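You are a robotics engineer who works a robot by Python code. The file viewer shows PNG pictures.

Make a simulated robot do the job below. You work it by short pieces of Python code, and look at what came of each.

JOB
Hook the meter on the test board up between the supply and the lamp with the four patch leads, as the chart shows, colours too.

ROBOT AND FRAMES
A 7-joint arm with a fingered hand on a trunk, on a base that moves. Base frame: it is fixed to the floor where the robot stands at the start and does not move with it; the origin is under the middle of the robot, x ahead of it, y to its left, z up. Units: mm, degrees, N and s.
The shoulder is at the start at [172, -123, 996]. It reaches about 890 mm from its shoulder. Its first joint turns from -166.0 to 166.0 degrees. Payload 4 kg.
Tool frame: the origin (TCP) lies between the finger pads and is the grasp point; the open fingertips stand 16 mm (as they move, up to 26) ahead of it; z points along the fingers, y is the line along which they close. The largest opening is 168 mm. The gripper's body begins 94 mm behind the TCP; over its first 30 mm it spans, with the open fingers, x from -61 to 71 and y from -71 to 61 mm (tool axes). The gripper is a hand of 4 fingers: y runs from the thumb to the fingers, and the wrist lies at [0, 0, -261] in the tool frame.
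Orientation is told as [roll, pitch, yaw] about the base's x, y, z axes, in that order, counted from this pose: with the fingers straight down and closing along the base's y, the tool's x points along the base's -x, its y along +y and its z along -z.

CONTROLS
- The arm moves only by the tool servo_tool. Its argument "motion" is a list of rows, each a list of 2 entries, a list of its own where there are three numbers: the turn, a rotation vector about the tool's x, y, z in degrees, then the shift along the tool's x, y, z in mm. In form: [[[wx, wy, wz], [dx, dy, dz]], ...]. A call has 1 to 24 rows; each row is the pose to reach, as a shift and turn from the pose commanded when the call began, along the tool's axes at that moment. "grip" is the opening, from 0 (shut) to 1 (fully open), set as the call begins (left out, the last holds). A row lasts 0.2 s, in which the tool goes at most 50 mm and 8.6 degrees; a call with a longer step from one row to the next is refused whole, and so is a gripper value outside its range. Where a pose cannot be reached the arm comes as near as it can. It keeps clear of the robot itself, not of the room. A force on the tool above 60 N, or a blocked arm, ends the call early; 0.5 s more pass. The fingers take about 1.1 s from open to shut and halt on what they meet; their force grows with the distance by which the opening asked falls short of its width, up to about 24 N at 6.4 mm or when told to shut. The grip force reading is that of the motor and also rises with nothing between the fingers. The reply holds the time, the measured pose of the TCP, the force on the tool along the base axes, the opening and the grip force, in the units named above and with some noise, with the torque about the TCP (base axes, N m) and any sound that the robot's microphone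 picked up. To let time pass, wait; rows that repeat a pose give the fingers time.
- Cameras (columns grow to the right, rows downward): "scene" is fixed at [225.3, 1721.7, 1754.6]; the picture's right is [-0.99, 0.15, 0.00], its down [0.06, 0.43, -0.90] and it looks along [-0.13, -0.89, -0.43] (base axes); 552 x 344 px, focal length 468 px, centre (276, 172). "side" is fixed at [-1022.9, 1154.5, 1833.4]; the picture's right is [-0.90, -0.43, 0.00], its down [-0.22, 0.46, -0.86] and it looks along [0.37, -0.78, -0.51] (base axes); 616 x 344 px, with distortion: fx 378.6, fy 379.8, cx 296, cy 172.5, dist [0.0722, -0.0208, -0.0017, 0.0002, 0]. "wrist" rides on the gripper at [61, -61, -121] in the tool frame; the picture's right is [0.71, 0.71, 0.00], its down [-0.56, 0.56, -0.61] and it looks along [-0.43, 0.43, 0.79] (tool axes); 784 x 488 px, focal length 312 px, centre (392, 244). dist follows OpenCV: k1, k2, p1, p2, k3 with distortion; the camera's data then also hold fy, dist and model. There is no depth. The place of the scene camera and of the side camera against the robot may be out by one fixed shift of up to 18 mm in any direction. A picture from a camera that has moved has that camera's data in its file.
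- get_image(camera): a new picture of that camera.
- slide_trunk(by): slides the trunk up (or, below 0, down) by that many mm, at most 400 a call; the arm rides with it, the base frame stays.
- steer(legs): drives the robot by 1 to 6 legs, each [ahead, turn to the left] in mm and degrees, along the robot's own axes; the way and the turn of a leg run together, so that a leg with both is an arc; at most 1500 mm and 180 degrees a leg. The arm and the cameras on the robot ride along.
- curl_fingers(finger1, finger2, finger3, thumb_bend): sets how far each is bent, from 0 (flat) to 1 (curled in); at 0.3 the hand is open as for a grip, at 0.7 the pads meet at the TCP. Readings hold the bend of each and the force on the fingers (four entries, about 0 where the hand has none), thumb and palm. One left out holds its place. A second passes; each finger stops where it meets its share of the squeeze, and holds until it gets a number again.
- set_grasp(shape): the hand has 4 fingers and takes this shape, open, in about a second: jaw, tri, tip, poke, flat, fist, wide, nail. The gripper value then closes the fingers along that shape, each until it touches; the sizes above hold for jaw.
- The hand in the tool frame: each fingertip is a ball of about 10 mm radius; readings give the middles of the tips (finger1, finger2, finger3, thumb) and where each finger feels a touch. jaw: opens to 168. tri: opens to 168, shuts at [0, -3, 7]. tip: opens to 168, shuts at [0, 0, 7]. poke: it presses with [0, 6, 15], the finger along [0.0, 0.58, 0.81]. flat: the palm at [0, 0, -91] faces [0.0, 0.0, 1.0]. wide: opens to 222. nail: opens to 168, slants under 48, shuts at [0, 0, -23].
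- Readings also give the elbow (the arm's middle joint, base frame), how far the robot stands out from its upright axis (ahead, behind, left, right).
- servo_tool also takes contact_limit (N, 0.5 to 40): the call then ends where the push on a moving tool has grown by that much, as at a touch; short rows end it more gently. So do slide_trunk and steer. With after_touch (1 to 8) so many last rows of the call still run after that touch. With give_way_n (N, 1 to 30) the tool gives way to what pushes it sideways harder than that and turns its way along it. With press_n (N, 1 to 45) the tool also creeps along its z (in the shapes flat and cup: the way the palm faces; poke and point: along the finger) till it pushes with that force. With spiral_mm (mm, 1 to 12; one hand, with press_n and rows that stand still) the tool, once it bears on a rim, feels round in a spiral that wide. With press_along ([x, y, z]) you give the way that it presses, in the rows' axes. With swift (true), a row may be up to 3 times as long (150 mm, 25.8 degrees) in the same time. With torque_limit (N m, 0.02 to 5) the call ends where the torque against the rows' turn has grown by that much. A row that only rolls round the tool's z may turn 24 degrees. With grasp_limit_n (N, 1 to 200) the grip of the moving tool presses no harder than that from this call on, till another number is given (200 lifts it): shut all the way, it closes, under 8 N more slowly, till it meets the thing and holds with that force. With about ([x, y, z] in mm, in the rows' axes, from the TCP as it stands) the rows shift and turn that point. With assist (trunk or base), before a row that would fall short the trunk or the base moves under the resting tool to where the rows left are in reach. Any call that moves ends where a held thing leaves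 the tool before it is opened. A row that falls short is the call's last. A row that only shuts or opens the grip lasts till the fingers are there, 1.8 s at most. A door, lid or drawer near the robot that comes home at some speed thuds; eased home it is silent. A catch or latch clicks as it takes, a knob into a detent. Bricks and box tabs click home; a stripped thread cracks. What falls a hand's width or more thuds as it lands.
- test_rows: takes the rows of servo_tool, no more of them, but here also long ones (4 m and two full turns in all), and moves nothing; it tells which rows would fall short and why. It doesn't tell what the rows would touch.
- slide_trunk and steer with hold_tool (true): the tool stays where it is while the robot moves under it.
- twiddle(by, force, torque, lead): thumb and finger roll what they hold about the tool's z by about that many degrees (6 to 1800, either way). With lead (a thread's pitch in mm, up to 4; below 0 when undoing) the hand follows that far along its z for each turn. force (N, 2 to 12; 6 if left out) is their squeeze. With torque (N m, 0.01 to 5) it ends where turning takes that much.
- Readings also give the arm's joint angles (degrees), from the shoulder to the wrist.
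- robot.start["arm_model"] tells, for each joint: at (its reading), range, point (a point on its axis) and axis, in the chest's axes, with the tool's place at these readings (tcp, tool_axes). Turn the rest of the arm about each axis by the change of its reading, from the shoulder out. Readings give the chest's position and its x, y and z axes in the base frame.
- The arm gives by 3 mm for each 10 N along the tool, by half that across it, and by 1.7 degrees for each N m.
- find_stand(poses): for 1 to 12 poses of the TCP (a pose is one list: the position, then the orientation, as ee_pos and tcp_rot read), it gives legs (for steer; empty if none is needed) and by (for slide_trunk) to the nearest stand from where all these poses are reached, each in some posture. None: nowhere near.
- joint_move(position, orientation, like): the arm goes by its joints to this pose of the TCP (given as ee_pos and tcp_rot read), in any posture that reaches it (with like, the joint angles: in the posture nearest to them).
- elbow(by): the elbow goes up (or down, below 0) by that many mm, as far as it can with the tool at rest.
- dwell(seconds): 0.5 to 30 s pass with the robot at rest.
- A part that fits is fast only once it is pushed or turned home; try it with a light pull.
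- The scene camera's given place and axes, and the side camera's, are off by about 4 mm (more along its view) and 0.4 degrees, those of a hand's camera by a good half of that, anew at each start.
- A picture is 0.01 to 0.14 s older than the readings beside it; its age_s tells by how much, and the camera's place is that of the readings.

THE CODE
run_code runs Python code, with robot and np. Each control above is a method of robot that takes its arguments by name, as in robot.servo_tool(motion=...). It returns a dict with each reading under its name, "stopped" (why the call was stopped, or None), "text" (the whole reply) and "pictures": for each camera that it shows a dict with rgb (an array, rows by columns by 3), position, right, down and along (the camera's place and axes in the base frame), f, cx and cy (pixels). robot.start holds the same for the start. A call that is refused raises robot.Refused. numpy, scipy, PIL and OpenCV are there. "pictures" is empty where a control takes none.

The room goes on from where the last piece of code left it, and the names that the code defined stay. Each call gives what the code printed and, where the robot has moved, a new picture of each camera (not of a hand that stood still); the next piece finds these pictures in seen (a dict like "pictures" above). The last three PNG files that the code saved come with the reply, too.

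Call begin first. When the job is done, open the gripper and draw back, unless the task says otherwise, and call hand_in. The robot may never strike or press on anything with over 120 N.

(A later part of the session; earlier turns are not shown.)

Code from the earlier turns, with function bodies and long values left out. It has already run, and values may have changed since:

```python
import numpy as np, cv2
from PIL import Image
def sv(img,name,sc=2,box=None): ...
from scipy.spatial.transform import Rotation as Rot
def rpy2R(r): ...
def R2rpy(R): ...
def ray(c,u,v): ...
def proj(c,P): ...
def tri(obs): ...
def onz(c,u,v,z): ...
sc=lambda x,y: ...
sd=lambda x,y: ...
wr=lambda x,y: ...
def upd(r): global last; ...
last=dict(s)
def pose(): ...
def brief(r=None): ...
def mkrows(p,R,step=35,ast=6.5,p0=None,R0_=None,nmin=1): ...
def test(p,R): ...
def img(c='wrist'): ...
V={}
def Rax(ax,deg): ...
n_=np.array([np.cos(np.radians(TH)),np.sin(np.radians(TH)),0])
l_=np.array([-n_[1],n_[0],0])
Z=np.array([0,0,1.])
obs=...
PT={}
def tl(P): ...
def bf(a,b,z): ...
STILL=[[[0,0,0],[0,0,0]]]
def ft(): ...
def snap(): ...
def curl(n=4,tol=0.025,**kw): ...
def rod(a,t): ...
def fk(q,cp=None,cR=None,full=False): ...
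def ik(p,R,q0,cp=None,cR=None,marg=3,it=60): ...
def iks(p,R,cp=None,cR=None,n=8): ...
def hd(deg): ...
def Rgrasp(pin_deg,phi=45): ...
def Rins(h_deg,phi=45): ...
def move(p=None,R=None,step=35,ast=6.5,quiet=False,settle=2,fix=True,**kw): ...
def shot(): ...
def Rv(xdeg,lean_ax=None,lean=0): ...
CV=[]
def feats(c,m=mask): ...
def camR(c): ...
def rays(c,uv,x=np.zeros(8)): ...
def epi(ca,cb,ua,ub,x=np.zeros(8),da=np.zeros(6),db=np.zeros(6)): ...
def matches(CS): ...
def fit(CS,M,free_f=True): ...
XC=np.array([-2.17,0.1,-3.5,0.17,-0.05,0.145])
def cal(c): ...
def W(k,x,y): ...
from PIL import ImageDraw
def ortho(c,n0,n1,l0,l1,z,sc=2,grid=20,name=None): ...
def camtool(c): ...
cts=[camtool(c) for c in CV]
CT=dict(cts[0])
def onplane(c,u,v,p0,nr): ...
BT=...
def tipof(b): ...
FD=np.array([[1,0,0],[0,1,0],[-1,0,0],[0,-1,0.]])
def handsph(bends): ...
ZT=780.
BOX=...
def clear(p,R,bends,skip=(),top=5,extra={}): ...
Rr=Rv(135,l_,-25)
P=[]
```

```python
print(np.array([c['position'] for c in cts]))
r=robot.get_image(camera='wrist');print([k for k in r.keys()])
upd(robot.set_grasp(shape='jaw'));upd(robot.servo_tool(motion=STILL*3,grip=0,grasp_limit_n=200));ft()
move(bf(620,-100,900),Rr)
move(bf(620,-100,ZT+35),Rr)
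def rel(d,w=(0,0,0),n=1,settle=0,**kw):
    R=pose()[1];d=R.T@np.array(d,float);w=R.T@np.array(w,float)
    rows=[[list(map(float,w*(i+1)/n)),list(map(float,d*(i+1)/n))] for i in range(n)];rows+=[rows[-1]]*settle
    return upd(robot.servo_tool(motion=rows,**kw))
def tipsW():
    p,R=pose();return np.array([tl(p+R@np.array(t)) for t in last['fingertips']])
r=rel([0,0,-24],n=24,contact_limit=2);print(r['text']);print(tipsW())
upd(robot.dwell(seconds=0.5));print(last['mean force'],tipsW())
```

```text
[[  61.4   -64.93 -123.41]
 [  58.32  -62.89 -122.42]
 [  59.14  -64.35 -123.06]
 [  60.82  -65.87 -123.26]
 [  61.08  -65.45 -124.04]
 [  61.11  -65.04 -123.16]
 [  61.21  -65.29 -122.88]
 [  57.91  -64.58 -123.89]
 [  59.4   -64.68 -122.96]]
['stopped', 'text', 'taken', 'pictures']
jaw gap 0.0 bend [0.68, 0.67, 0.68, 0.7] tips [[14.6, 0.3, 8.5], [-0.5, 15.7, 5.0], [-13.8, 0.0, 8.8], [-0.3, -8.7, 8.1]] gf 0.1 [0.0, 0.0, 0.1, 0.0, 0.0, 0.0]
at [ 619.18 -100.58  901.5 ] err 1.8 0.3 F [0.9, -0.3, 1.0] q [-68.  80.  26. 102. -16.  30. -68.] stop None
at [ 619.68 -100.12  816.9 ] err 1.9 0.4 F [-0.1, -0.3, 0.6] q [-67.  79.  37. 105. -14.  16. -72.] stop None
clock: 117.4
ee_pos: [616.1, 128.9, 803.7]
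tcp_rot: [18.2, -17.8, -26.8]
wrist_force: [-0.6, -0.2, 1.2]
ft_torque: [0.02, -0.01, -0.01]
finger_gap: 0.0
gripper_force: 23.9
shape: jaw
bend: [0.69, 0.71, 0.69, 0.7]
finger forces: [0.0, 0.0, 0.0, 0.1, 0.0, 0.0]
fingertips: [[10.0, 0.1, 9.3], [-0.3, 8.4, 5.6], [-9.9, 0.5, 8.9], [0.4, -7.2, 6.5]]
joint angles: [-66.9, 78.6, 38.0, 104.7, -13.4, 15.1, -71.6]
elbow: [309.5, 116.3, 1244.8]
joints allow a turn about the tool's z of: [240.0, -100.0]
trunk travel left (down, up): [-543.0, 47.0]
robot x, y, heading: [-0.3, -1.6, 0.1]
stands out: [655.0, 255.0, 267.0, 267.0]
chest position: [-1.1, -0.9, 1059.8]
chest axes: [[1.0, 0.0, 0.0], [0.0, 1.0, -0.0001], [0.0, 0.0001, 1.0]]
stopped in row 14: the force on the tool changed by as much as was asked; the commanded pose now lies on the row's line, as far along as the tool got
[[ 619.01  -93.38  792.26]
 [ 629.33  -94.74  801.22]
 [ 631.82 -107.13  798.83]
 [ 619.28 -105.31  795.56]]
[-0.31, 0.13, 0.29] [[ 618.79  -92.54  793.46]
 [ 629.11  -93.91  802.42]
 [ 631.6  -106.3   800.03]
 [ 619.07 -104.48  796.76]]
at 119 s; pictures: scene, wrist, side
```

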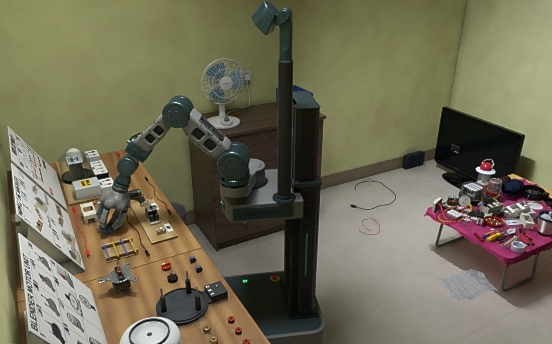

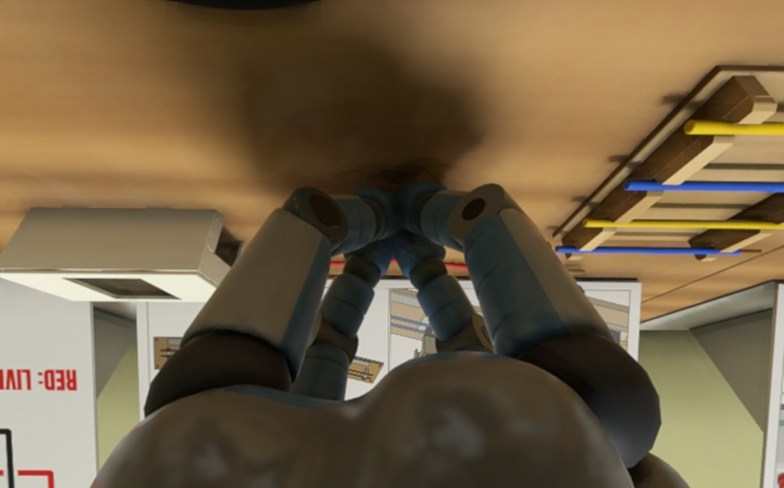

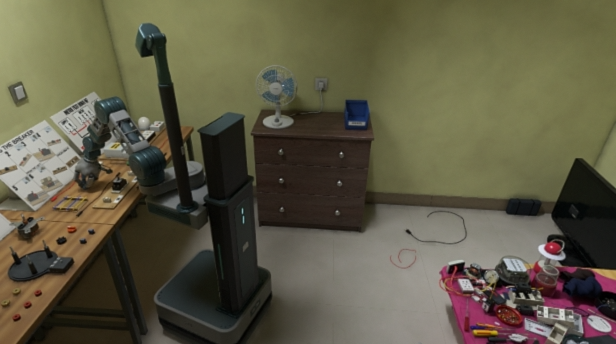

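```python
r=rel([0,0,-6],n=12,contact_limit=4);brief();print(tipsW()[:,2])
upd(robot.dwell(seconds=0.5));print(last['mean force'],tipsW()[:,2],last['finger forces'])
for i in range(3):
    c=shot();print(camtool(c)['position'],c['tp'],c['position'])
move(bf(640,-100,840),Rr)
for i in range(4):
    c=shot();print(camtool(c)['position'],c['tp'],c['position'],last['chest position'],fk(last['joint angles'])[0])
```

```text
t 122.2 p [615.4, 129.4, 804.8] rot [18.2, -17.8, -26.8] F [-0.4, -0.6, 0.1] T [0.01, -0.02, 0.01] gap 0.0 gf 23.6 stop stopped in row 5: the force on the tool changed by as much as was asked; the commanded pose now lies on the row's line, as far along as the tool got
[793.36 802.32 799.93 796.66]
[0.11, 0.04, 0.63] [792.06 801.02 798.63 795.36] [0.0, 0.1, 0.1, 0.0, 0.0, 0.0]
[  60.34  -65.37 -124.24] [616.7 127.6 803.6] [495.4  80.  876.4]
[  60.25  -65.34 -124.2 ] [616.7 127.6 803.6] [495.5  80.  876.4]
[  60.25  -65.34 -124.2 ] [616.7 127.6 803.6] [495.5  80.  876.4]
at [636.75 -97.79 838.2 ] err 4.3 0.4 F [1.1, 0.5, 1.4] q [-65.  75.  34. 102. -14.  22. -68.] stop None
[  59.5   -65.   -124.96] [629.5 136.8 838.1] [509.2  88.8 912.5] [-1.1, -0.8, 1059.8] [628.58 135.5  840.05]
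[  59.5   -65.   -124.96] [629.5 136.8 838.1] [509.2  88.8 912.5] [-1.1, -0.9, 1059.8] [628.58 135.4  840.05]
[  59.5   -65.   -124.96] [629.5 136.8 838.1] [509.2  88.8 912.5] [-1.1, -0.9, 1059.8] [628.58 135.4  840.05]
[  59.5   -65.   -124.96] [629.5 136.8 838.1] [509.2  88.8 912.5] [-1.1, -0.9, 1059.8] [628.58 135.4  840.05]
at 135 s; pictures: scene, wrist, side
```

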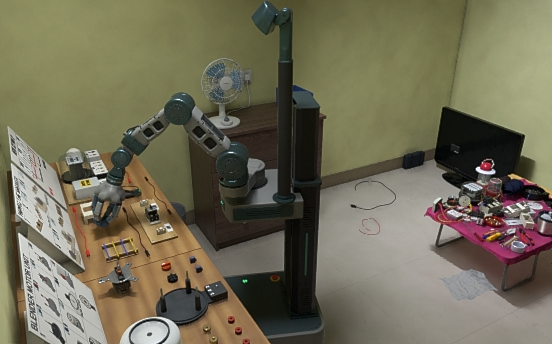

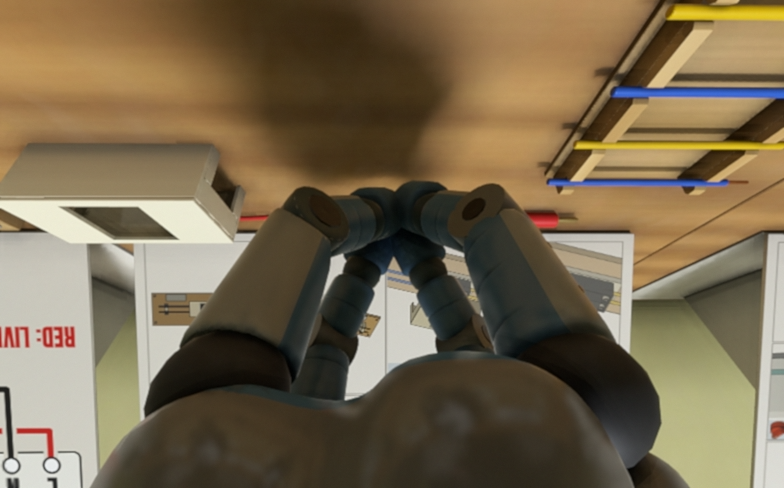

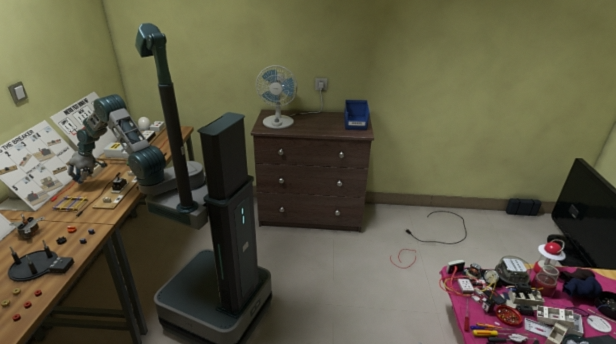

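```python
RAW=[]
for c in CV: RAW.append(np.r_[c['tR'].T@(c['position']-c['tp']),(c['tR'].T@camR(c)).ravel()])
print(np.mean(RAW,0))
PM=np.array([61,-61,-121.]);al=np.mean(RAW,0)[3:].reshape(3,3)[:,2];al=np.array([-(al[1]-al[0])/2,(al[1]-al[0])/2,al[2]]);al/=np.linalg.norm(al)
rt=np.array([1,1,0])/2**.5;RM=np.array([rt,np.cross(al,rt),al]).T
def shot(dw=0.0):
    if dw: upd(robot.dwell(seconds=dw))
    c=dict(robot.get_image(camera='wrist')['pictures']['wrist'])
    R=camR(c)@RM.T;c['tR']=R;c['tp']=c['position']-R@PM;c['tips']=np.array(last['fingertips'])
    RAW.append(np.r_[R.T@(c['position']-last['ee_pos']),(pose()[1].T@camR(c)).ravel()])
    global TP
    TP=(last['clock'],c['tp'],R)
    return c
TP=(None,)
def pose():
    if TP[0]==last['clock']: return TP[1].copy(),TP[2].copy()
    return np.array(last['ee_pos'],float),rpy2R(last['tcp_rot'])
def go(p=None,R=None,**kw):
    if TP[0]!=last['clock']: shot()
    q=kw.pop('quiet',False)
    p0,Rc=pose();p=p0 if p is None else p;R=Rc if R is None else R
    move(p,R,quiet=True,**kw);c=shot()
    if not q: print('at',tl(c['tp']),'err',tl(c['tp']-p),'%.1f'%np.degrees(Rot.from_matrix(np.array(R)@c['tR'].T).magnitude()),'F',last['wrist_force'],'q',np.round(last['joint angles']),last['stopped'] or '')
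    return c
c=shot();CT=camtool(c)
ZT=782.
Rr=Rv(135,l_,-22)
c=go(bf(700,-100,850),Rr)
c=go(bf(714,-100,812),Rr);print(tipsW(),clear(*pose(),[.7]*4))
r=rel([0,0,-12],n=12,contact_limit=2);c=shot();print(last['stopped'],tl(c['tp']),tipsW(),last['wrist_force'])
sv(c['rgb'][::-1,::-1],'a.png',4,(250,150,550,380))
```

```text
[  60.11  -61.78 -120.41    0.71   -0.56   -0.43    0.71    0.56    0.43    0.     -0.62    0.79]
at [ 701.25 -101.13  851.69] err [ 1.25 -1.13  1.69] 0.1 F [0.6, -0.8, 0.2] q [-57.  61.  41.  85. -11.  33. -62.] 
at [715.9  -98.89 810.57] err [ 1.9   1.11 -1.43] 0.2 F [-0.4, -0.4, 0.5] q [-56.  58.  48.  83. -10.  29. -62.] 
[[ 712.87  -91.79  799.3 ]
 [ 723.69  -93.17  807.65]
 [ 726.05 -105.55  805.09]
 [ 713.34 -103.73  802.55]] [(10.3, 'chart', 'f2tip'), (11.7, 'table', 'f1tip'), (11.7, 'table', 'f4tip'), (16.4, 'table', 'f2tip'), (54.5, 'rack', 'f1dist1.0')]
stopped in row 9: the force on the tool changed by as much as was asked; the commanded pose now lies on the row's line, as far along as the tool got [715.05 -99.86 801.86] [[ 712.03  -92.74  790.61]
 [ 722.85  -94.14  798.95]
 [ 725.2  -106.52  796.36]
 [ 712.49 -104.68  793.83]] [-0.7, -0.1, 0.1]
at 145 s; pictures: scene, wrist, side, a.png
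```

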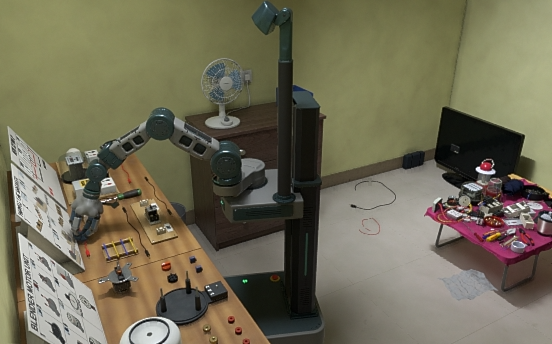

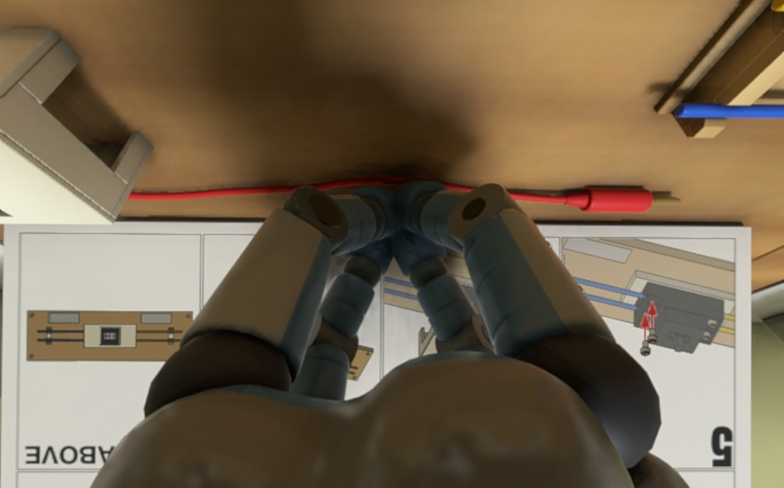

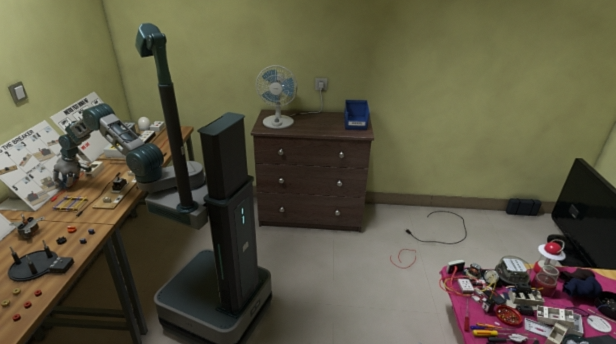

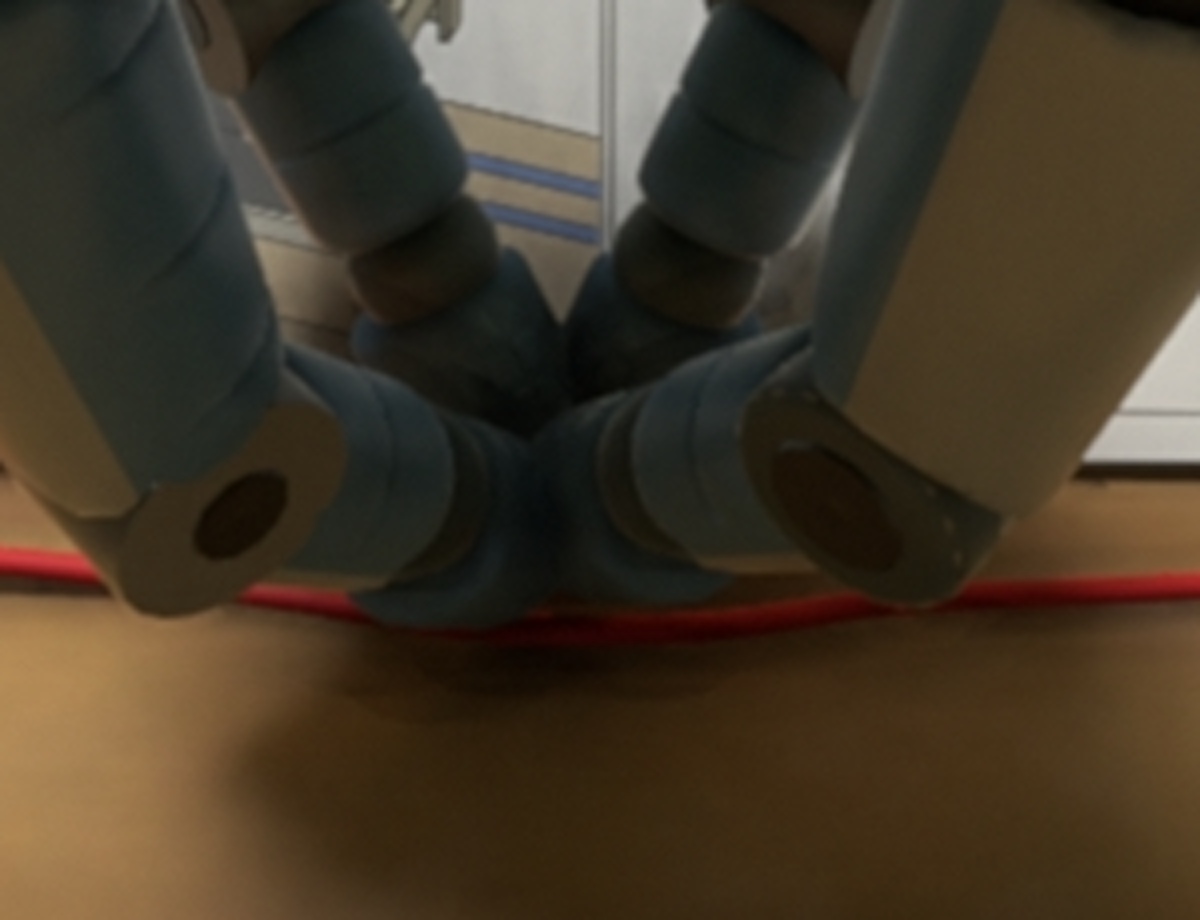

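```python
ZT=780.5
r=rel(-45*n_,n=15,settle=1,contact_limit=8);c=shot();print(last['stopped'],tl(c['tp']),tipsW(),last['wrist_force'])
```

```text
None [ 672.15 -100.21  803.2 ] [[ 669.12  -93.08  791.96]
 [ 679.94  -94.47  800.31]
 [ 682.32 -106.84  797.7 ]
 [ 669.61 -105.03  795.17]] [0.7, -0.8, 1.9]
at 151 s; pictures: scene, wrist, side
```

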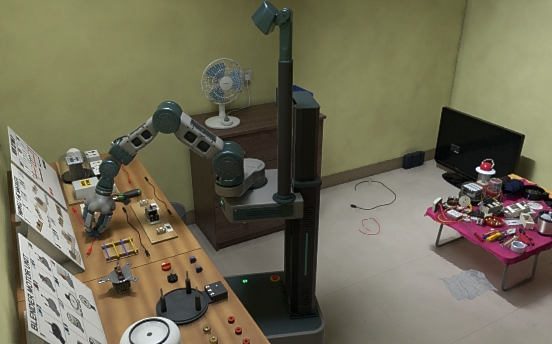

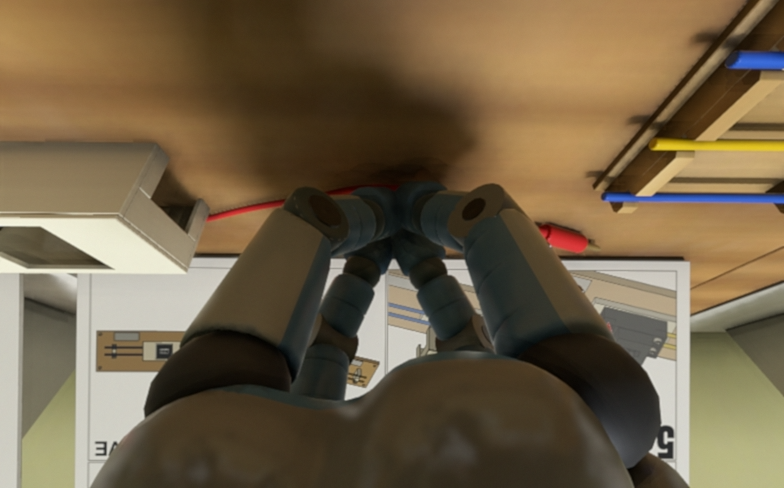

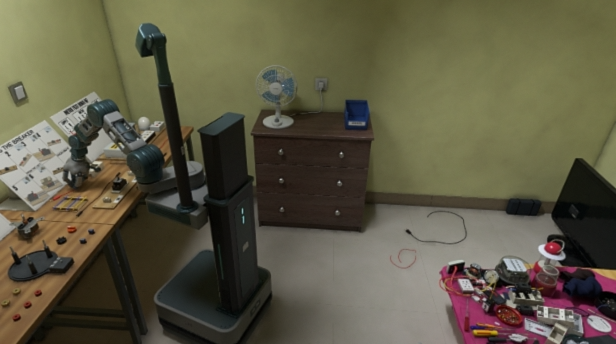

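```python
r=rel(-72*n_-25*l_,n=22,settle=1,contact_limit=8);c=shot();print(last['stopped'],tl(c['tp']),tipsW(),last['wrist_force'])
sv(c['rgb'][::-1,::-1],'b.png',1.5)
r=rel(40*Z,n=5,settle=1)
c=go(bf(560,-120,950),Rv(135,l_,5))
upd(robot.set_grasp(shape='wide'));c=shot(1.5)
ortho(c,480,760,-420,120,786,2.5,name='a.png');
```

```text
None [ 598.28 -125.74  803.84] [[ 595.26 -118.62  792.58]
 [ 606.08 -120.02  800.93]
 [ 608.43 -132.4   798.35]
 [ 595.72 -130.56  795.81]] [1.4, 1.2, 1.4]
at [ 558.73 -117.95  948.34] err [-1.27  2.05 -1.66] 0.1 F [0.2, -1.2, -0.3] q [-53.  56.  26.  85.   7.  73. -76.]
at 167 s; pictures: scene, wrist, side, b.png, a.png
```

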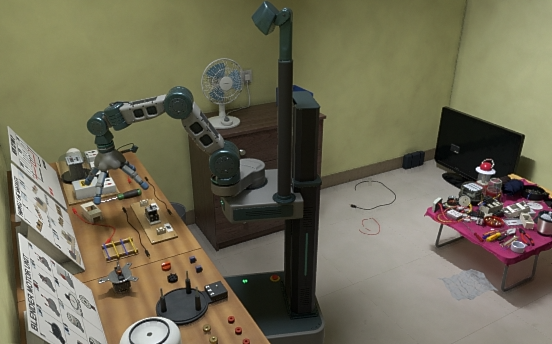

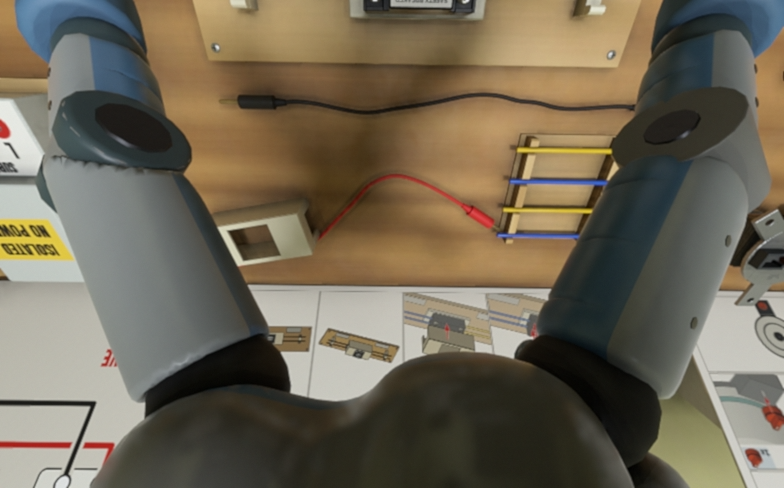

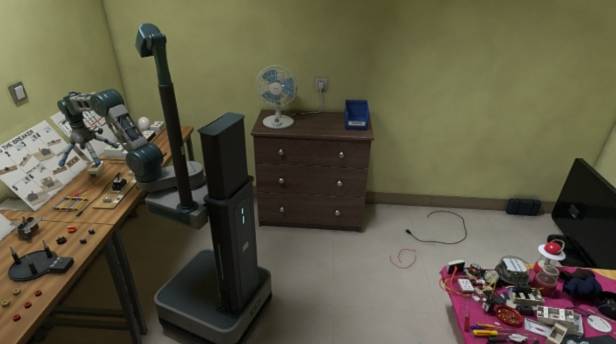

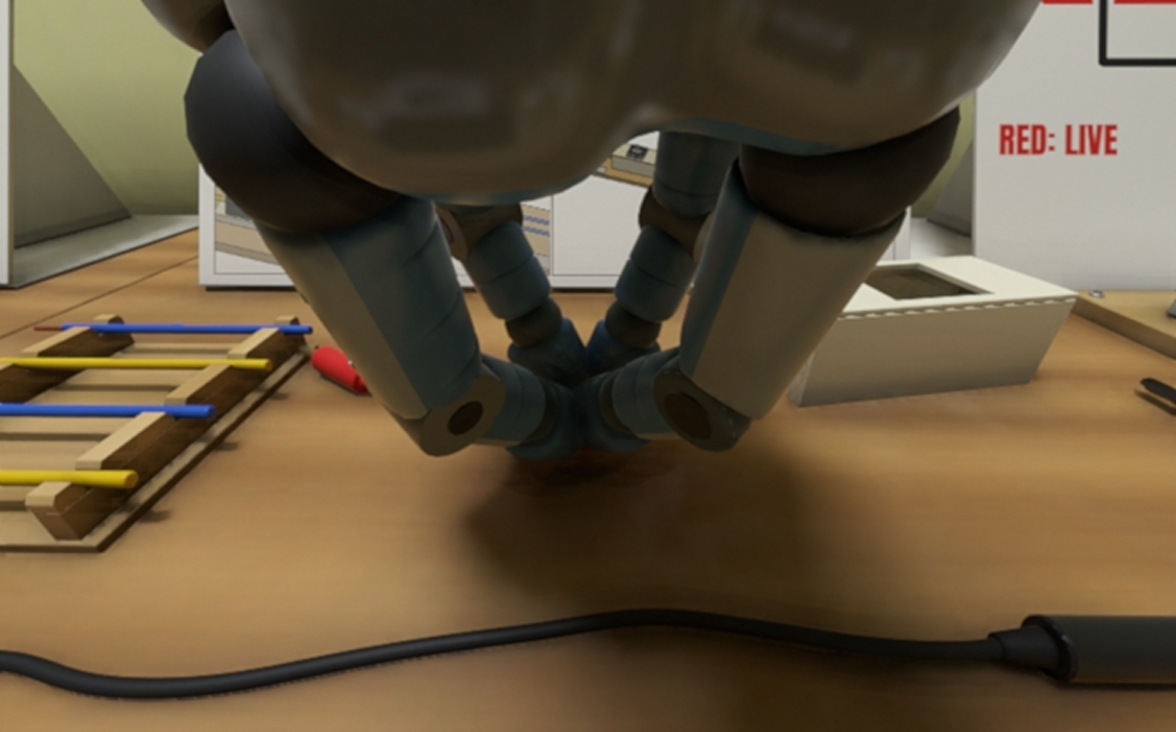

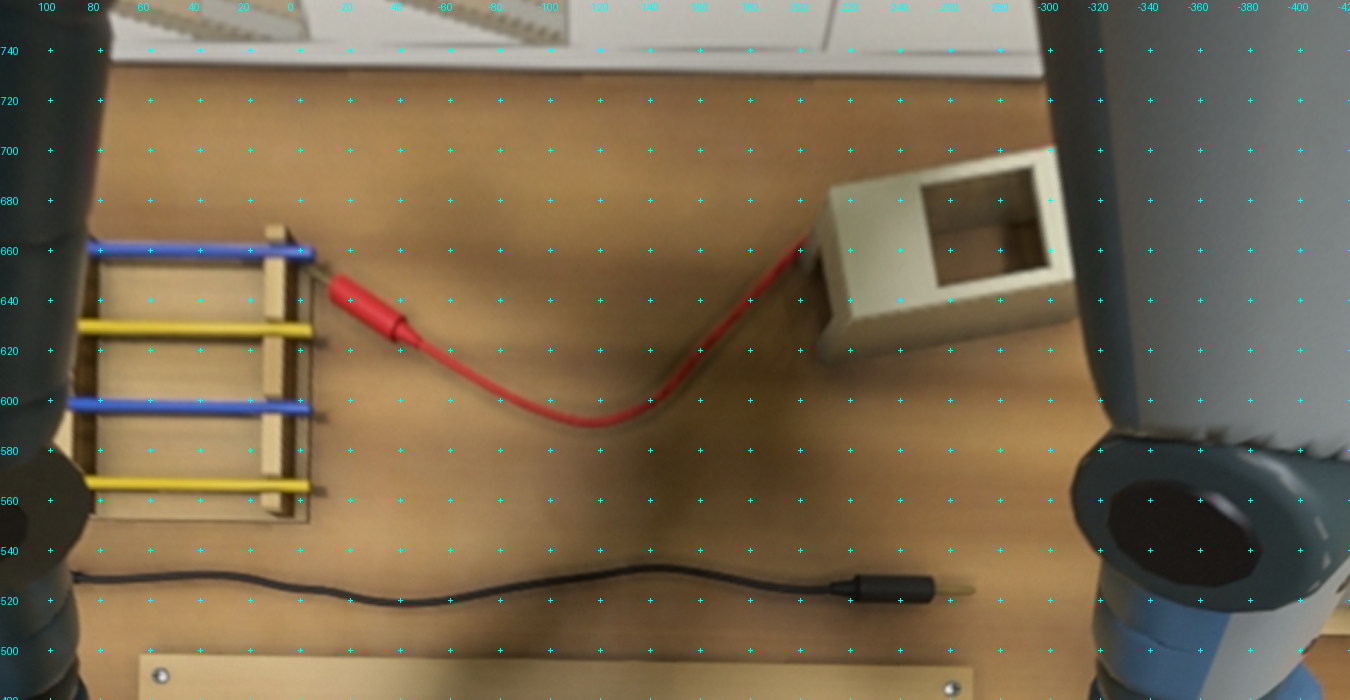

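```python
cover0=ortho(CV[0],580,740,-360,-160,816,3);cover1=ortho(c,580,740,-360,-160,816,3)
Image.fromarray(np.hstack([cover0,cover1])).save('b.png')
BOX['cover']=(615,690,-312,-200,ZT,818)
PHI=45
PIN=np.array([0,0,7.])
front=np.array([645.5,-14.5]);rear=np.array([628.5,-39.5])
def plan_grasp(front,rear,k=17):
    d=np.array(front,float)-rear;d/=np.linalg.norm(d);g=(np.array(front)+rear)/2+d*(15-k)
    return g,np.degrees(np.arctan2(d[1],d[0]))
g,ang=plan_grasp(front,rear,19);Rg=Rgrasp(ang,PHI);print(g,ang)
pg=bf(g[0],g[1],ZT+10)-Rg@PIN
print(clear(pg,Rg,[.3,.645,1,.645],top=8))
print(test(pg+60*Z,Rg))
for p in [bf(700,-60,900),bf(720,-200,1080),bf(720,-280,1160)]: print(test(p,Rg)[:200],clear(p,Rg,[.3,.68,1,.68],top=2))
```

```text
[634.75 -30.31] 55.7842978675626
[(-3.7, 'rack', 'f4tip'), (0.5, 'table', 'f2tip'), (0.5, 'table', 'f4tip'), (5.1, 'table', 'f3dist1.0'), (56.7, 'brk', 'palm'), (57.3, 'cover', 'palm'), (65.9, 'chart', 'f2tip'), (66.7, 'brkboard', 'palm')]
every row is in reach
fingertips at the last pose, as now bent (base frame): [[620.0, 270.0, 952.0], [718.0, 160.0, 865.0], [581.0, 103.0, 779.0], [482.0, 215.0, 866.0]]
every row is in reach
fingertips at the last pose, as now bent (base frame): [[693.0, 271.0, 997.0], [791.0, 160.0, 910.0], [653.0, 104.0, 823.0], [554.0, 215.0, 910.0]] [(63.4, 'chart', 'f2tip'), (96.2, 'rack', 'f4tip')]
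would fall short: row 3, 4, 5 (row 3: joint 6 at its end (1 is at the shoulder); short by 17.0 mm and 7.0 degrees; no clear posture reaches the last pose from here; it does with the base 100.0 mm ahea [(134.5, 'chart', 'f2tip'), (248.2, 'cover', 'f4tip')]
would fall short: row 3, 4, 5 (row 3: joint 6 at its end (1 is at the shoulder); short by 49.0 mm and 14.0 degrees; no clear posture reaches the last pose from here; it does with the base 450.0 mm ahe [(313.7, 'sup', 'f3dist1.0'), (327.7, 'cover', 'f4tip')]
at 167 s; pictures: scene, wrist, side, b.png
```

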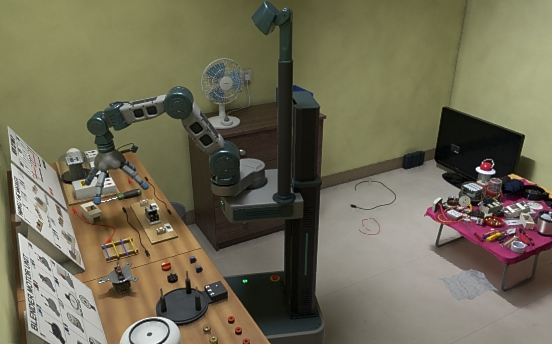

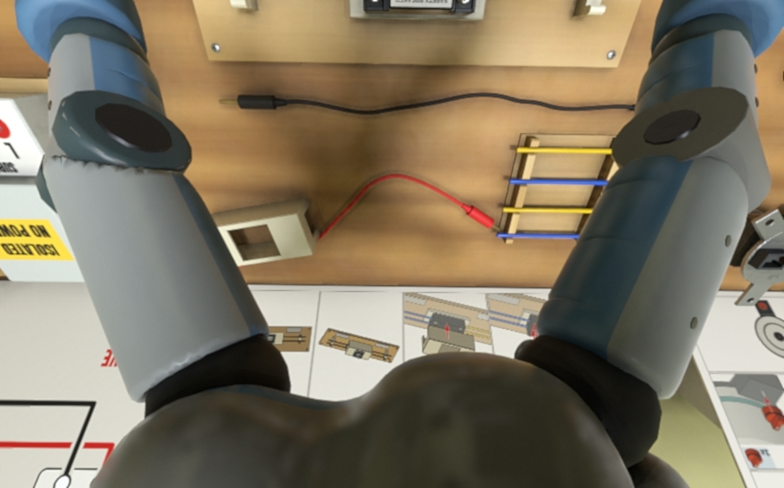

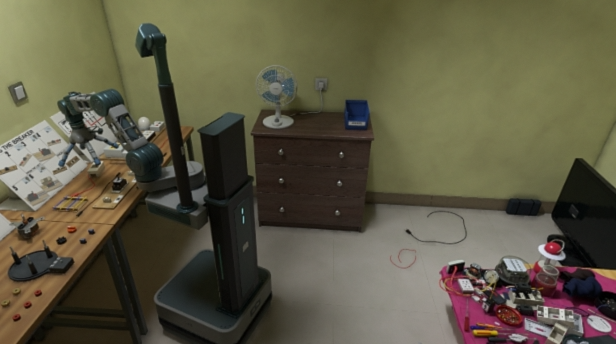

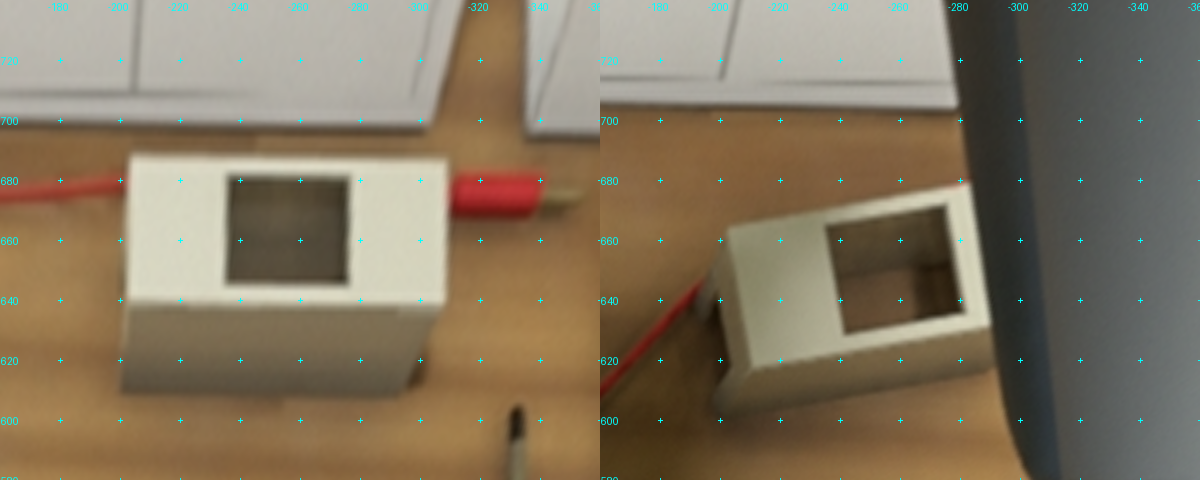

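```python
BOX['rack']=(552,672,-5,115,ZT,800)
upd(robot.curl_fingers(finger1=0.3,finger2=0.3,finger3=0.3,thumb_bend=0.3))
curl(finger3=1.0);curl(finger2=0.645,thumb_bend=0.645)
c=go(pg+90*Z,Rg)
c=go(pg+30*Z,Rg)
def overlay(c,pts,name,box=None,sc=4,flip=True):
    cc=cal(c);uv=np.atleast_2d(proj(cc,np.array(pts)))
    if box is None:
        m=uv.mean(0).astype(int);box=(max(0,m[0]-130),max(0,m[1]-100),min(784,m[0]+130),min(488,m[1]+100))
    o=cv2.resize(np.ascontiguousarray(c['rgb'][box[1]:box[3],box[0]:box[2]]),None,fx=sc,fy=sc,interpolation=cv2.INTER_CUBIC)
    for u,v in uv: cv2.drawMarker(o,(int(round((u-box[0]+.5)*sc-.5)),int(round((v-box[1]+.5)*sc-.5))),(0,255,0),cv2.MARKER_CROSS,9,1)
    if name:Image.fromarray(o).save(name)
    return o
ortho(c,590,690,-80,30,ZT+6,8,10,name='a.png');print(tipsW())
```

```text
fingers gap 117.4 bend [0.3, 0.3, 0.94, 0.3] tips [[93.3, 0.5, 5.9], [0.1, 94.0, 7.0], [23.5, -0.5, -38.1], [0.1, -92.7, 6.3]] gf 0.0 [0.0, 0.0, 0.0, 0.0, 0.0, 0.1]
fingers gap 81.6 bend [0.3, 0.64, 1.0, 0.64] tips [[93.3, 0.5, 5.9], [0.5, 22.2, 6.3], [23.1, -0.7, -52.1], [-0.1, -21.7, 6.7]] gf 0.0 [0.0, 0.0, 0.1, 0.0, 0.0, 0.0]
at [632.21 -36.37 887.59] err [ 0.25 -1.97  2.14] 0.2 F [-0.9, -0.1, -1.0] q [-36.  59.  37. 105. -55.  32.  25.] 
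at [633.24 -36.32 821.64] err [ 1.28 -1.92 -3.81] 0.2 F [-0.4, -0.2, 0.1] q [-37.  59.  46. 104. -52.  27.  17.] 
[[673.04  21.52 883.36]
 [654.33 -44.76 817.49]
 [621.31 -52.94 874.83]
 [617.86 -20.31 816.87]]
at 179 s; pictures: scene, wrist, side, a.png
```

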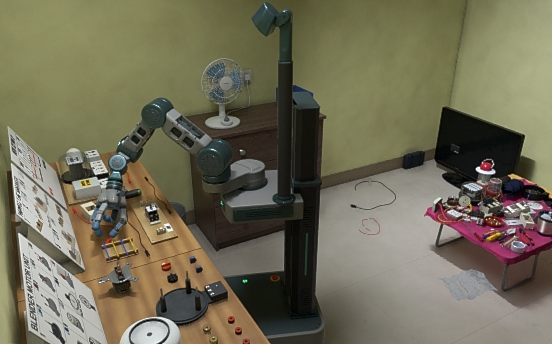

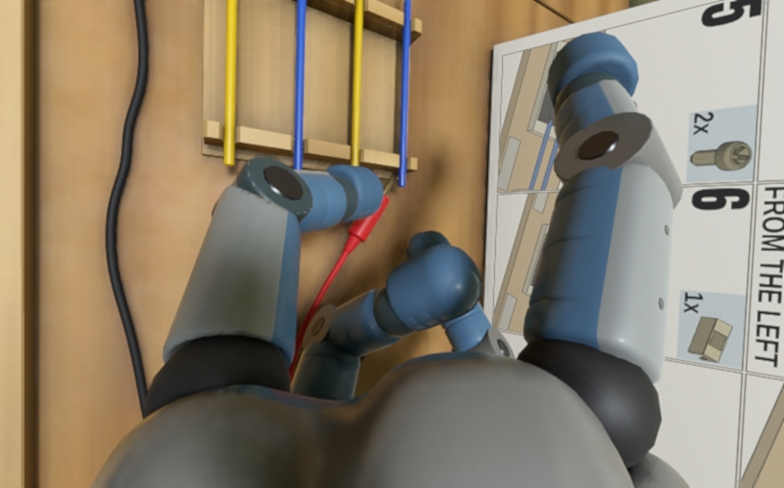

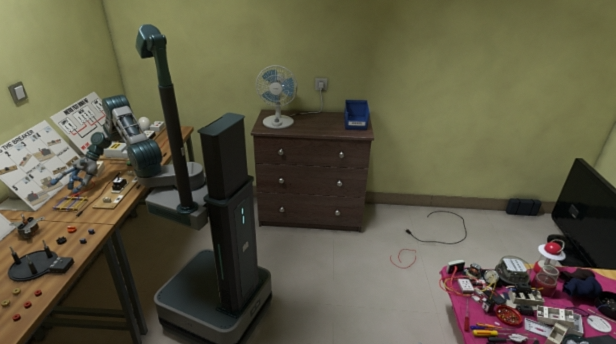

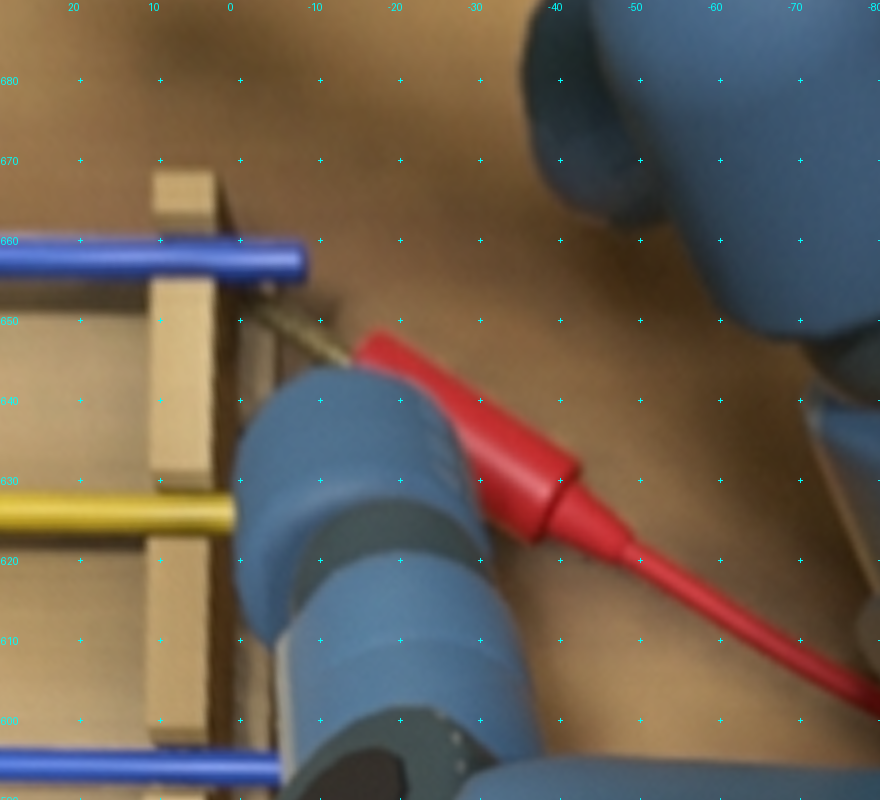

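```python
def fine(p,R,n=3,tol=0.7,**kw):
    for i in range(n):
        c=go(p,R,quiet=True,**kw)
        if np.linalg.norm(c['tp']-p)<tol or last['stopped']:break
    print('at',tl(c['tp']),'err',tl(c['tp']-p),'F',last['wrist_force'],'q',np.round(last['joint angles']),last['stopped'] or '')
    return c
g,ang=plan_grasp([644.3,-15.3],[627.7,-39.5],20);pg=bf(g[0],g[1],ZT+10)-Rg@PIN
c=fine(pg+14*Z,Rg,contact_limit=4)
r=rel(-18*Z,n=18,contact_limit=2.5);c=shot();print(last['stopped'],tipsW(),last['wrist_force'],last['finger forces'])
overlay(c,[bf(g[0],g[1],ZT+6)],'a.png');
```

```text
at [631.17 -35.75 810.79] err [ 0.78 -0.14  1.34] F [-0.7, 0.2, -0.2] q [-37.  59.  47. 104. -50.  26.  16.] 
stopped in row 16: the force on the tool changed by as much as was asked; the commanded pose now lies on the row's line, as far along as the tool got [[670.83  22.36 856.82]
 [651.8  -44.23 791.35]
 [618.74 -51.9  848.75]
 [615.45 -19.61 790.58]] [-0.5, 0.3, 0.0] [0.1, 0.3, 0.0, 0.0, 0.4, 0.0]
at 186 s; pictures: scene, wrist, side, a.png
```

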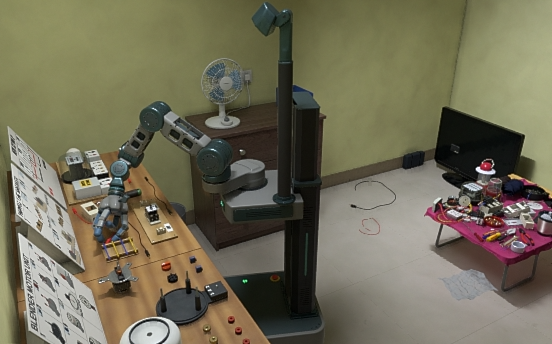

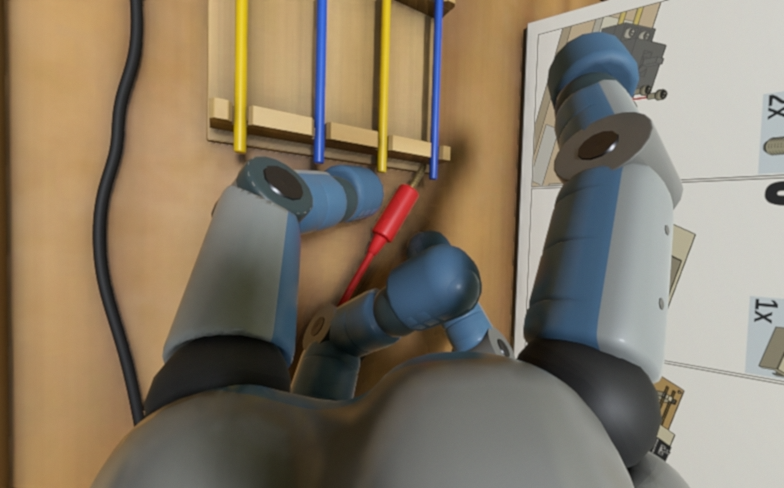

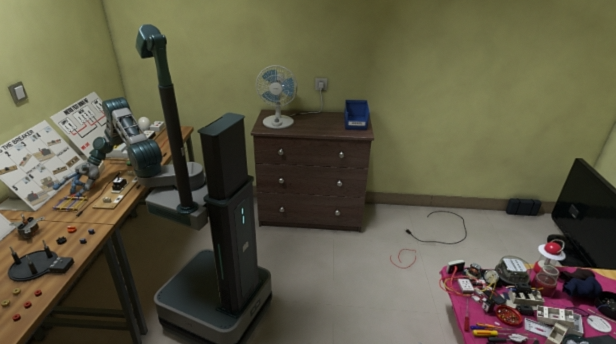

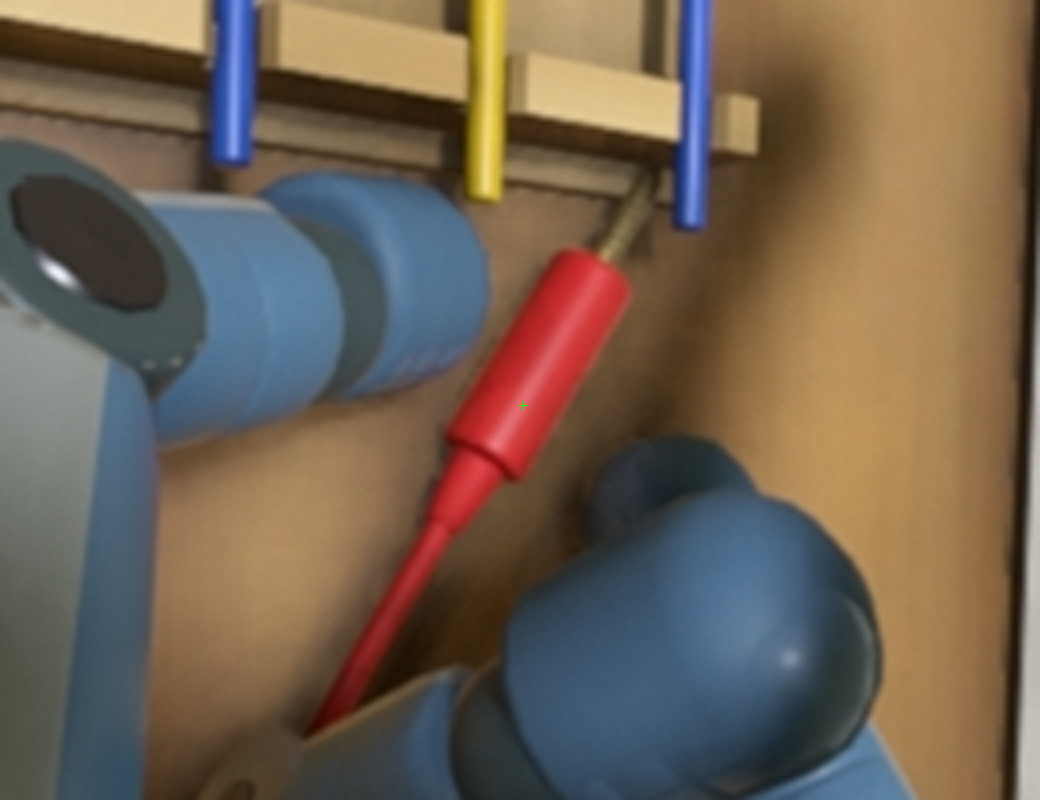

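```python
r=upd(robot.curl_fingers(finger2=0.72,thumb_bend=0.72));print(r['text']);c=shot(0.5);ft()
BX=(320,120,480,280)
a=overlay(c,[bf(g[0],g[1],ZT+6)],None,BX,5)
a_=hd(ang)
r=rel(-8*a_+4*Z,n=4,settle=1);r=rel(-4*a_+25*Z,n=6,settle=1);c=shot();ft()
b=overlay(c,[bf(g[0],g[1],ZT+6)],None,BX,5)
Image.fromarray(np.hstack([a,b])).save('a.png')
```

```text
clock: 187.1
ee_pos: [601.0, 194.0, 798.9]
tcp_rot: [0.4, 44.8, -103.0]
wrist_force: [0.9, 1.2, 3.5]
mean force: [-0.78, 0.4, 2.95]
ft_torque: [0.03, -0.09, 0.01]
finger_gap: 79.0
gripper_force: 6.0
shape: fingers
bend: [0.3, 0.66, 1.0, 0.73]
finger forces: [0.1, 7.5, 0.0, 0.0, 4.9, 0.0]
fingertips: [[93.3, 0.5, 5.9], [0.0, 15.9, 9.0], [23.1, -0.7, -52.1], [-0.7, -6.4, 4.8]]
touch: [-, [-3.3, 11.6, 11.5], -, [-2.4, 0.3, 8.2]]
joint angles: [-37.2, 59.1, 49.4, 103.7, -49.9, 24.3, 14.0]
elbow: [399.1, 15.8, 1199.2]
trunk travel left (down, up): [-539.0, 51.0]
robot x, y, heading: [-0.3, -1.6, 0.1]
stands out: [658.0, 255.0, 278.0, 267.0]
chest position: [-0.7, 0.2, 1055.6]
chest axes: [[1.0, 0.0001, 0.0001], [-0.0001, 1.0, -0.0001], [-0.0001, 0.0001, 1.0]]
fingers gap 79.5 bend [0.3, 0.67, 1.0, 0.68] tips [[93.3, 0.5, 5.9], [0.1, 14.1, 8.3], [23.1, -0.7, -52.1], [-0.9, -7.8, 2.4]] gf 5.4 [0.0, 6.4, 0.0, 0.0, 4.1, 0.1]
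fingers gap 79.4 bend [0.3, 0.72, 1.0, 0.72] tips [[93.3, 0.5, 5.9], [-0.1, 5.7, 4.7], [23.1, -0.7, -52.1], [0.0, -6.9, 5.0]] gf 0.0 [0.0, 0.0, 0.1, 0.0, 0.0, 0.0]
at 190 s; pictures: scene, wrist, side, a.png
```

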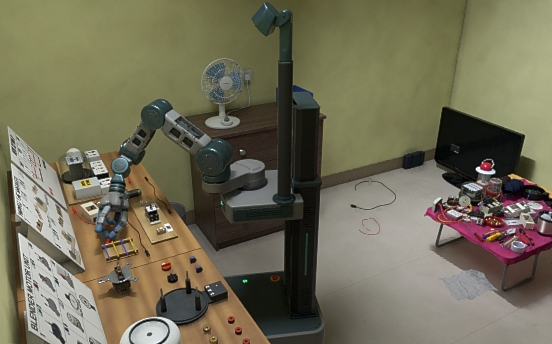

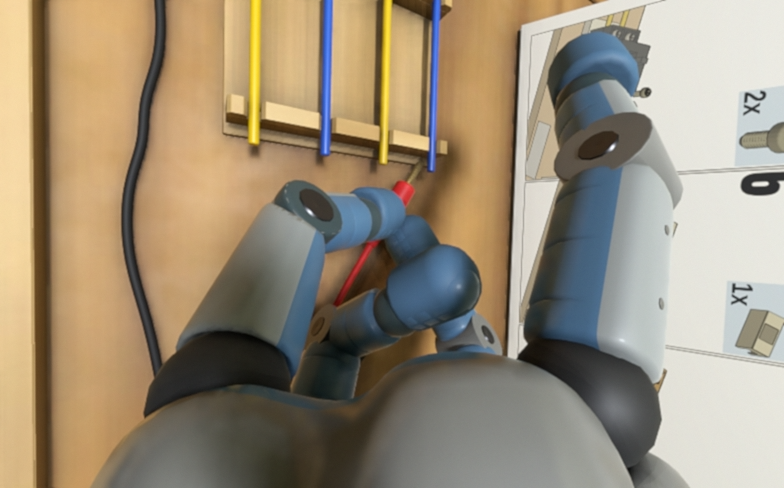

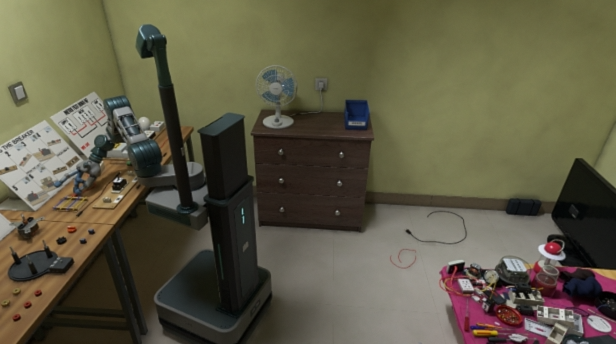

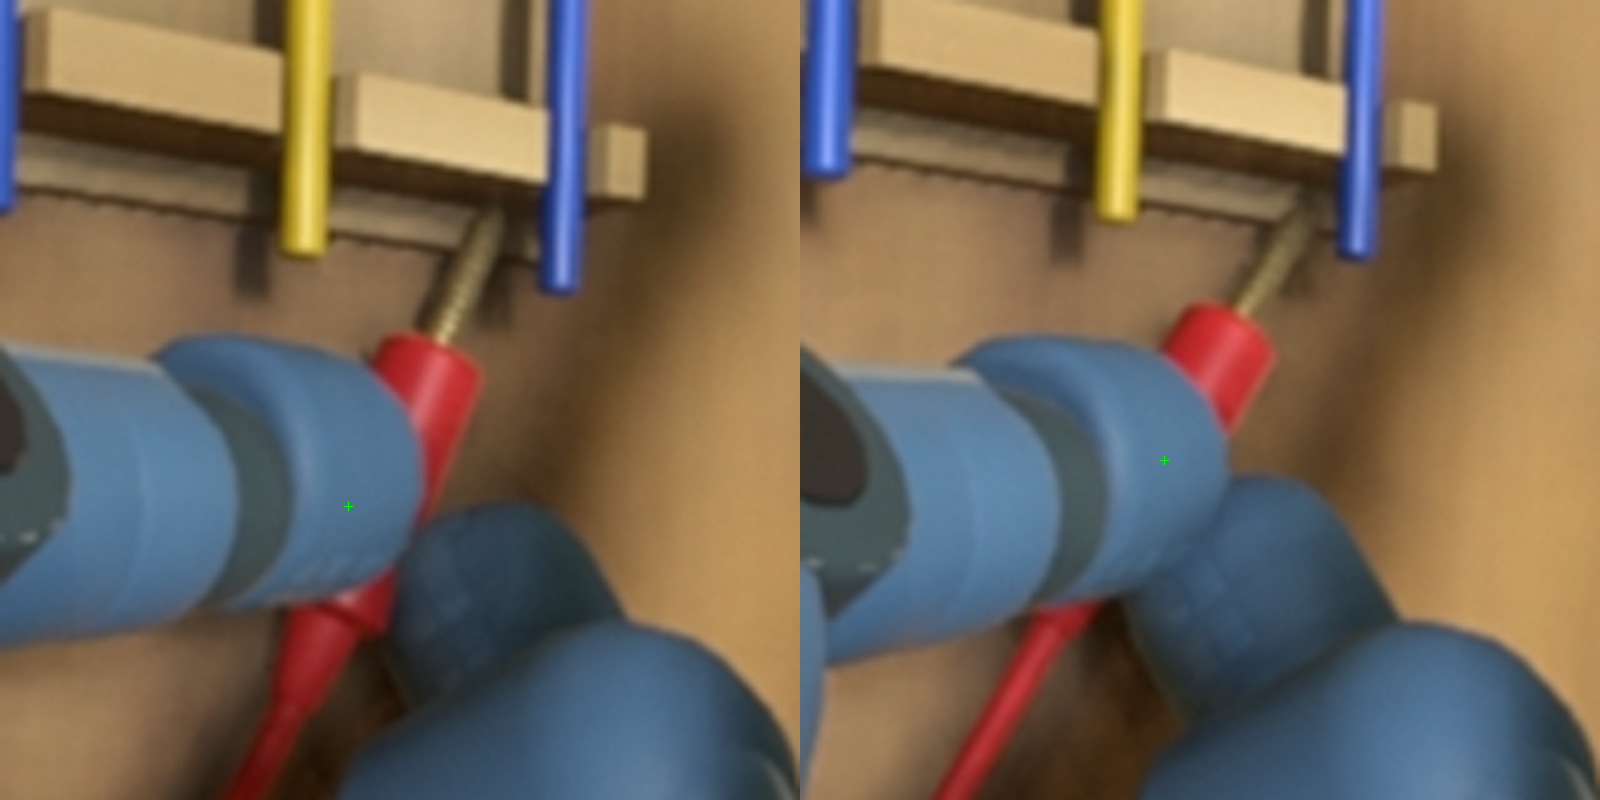

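```python
curl(finger2=0.64,thumb_bend=0.64)
c=fine(pg+16*Z,Rg)
ortho(c,590,690,-80,30,ZT+6,8,10,name='a.png');print(tipsW())
```

```text
fingers gap 81.5 bend [0.3, 0.64, 1.0, 0.64] tips [[93.3, 0.5, 5.9], [-0.6, 21.7, 6.2], [23.1, -0.7, -52.1], [0.0, -21.9, 7.3]] gf 0.0 [0.1, 0.0, 0.1, 0.0, 0.0, 0.0]
at [630.29 -34.29 811.95] err [-0.1   1.33  0.5 ] F [0.2, 0.5, -0.8] q [-37.  58.  47. 104. -51.  26.  16.] 
[[670.51  22.98 873.94]
 [651.27 -41.98 807.2 ]
 [618.42 -51.2  865.07]
 [615.08 -17.66 806.98]]
at 193 s; pictures: scene, wrist, side, a.png
```

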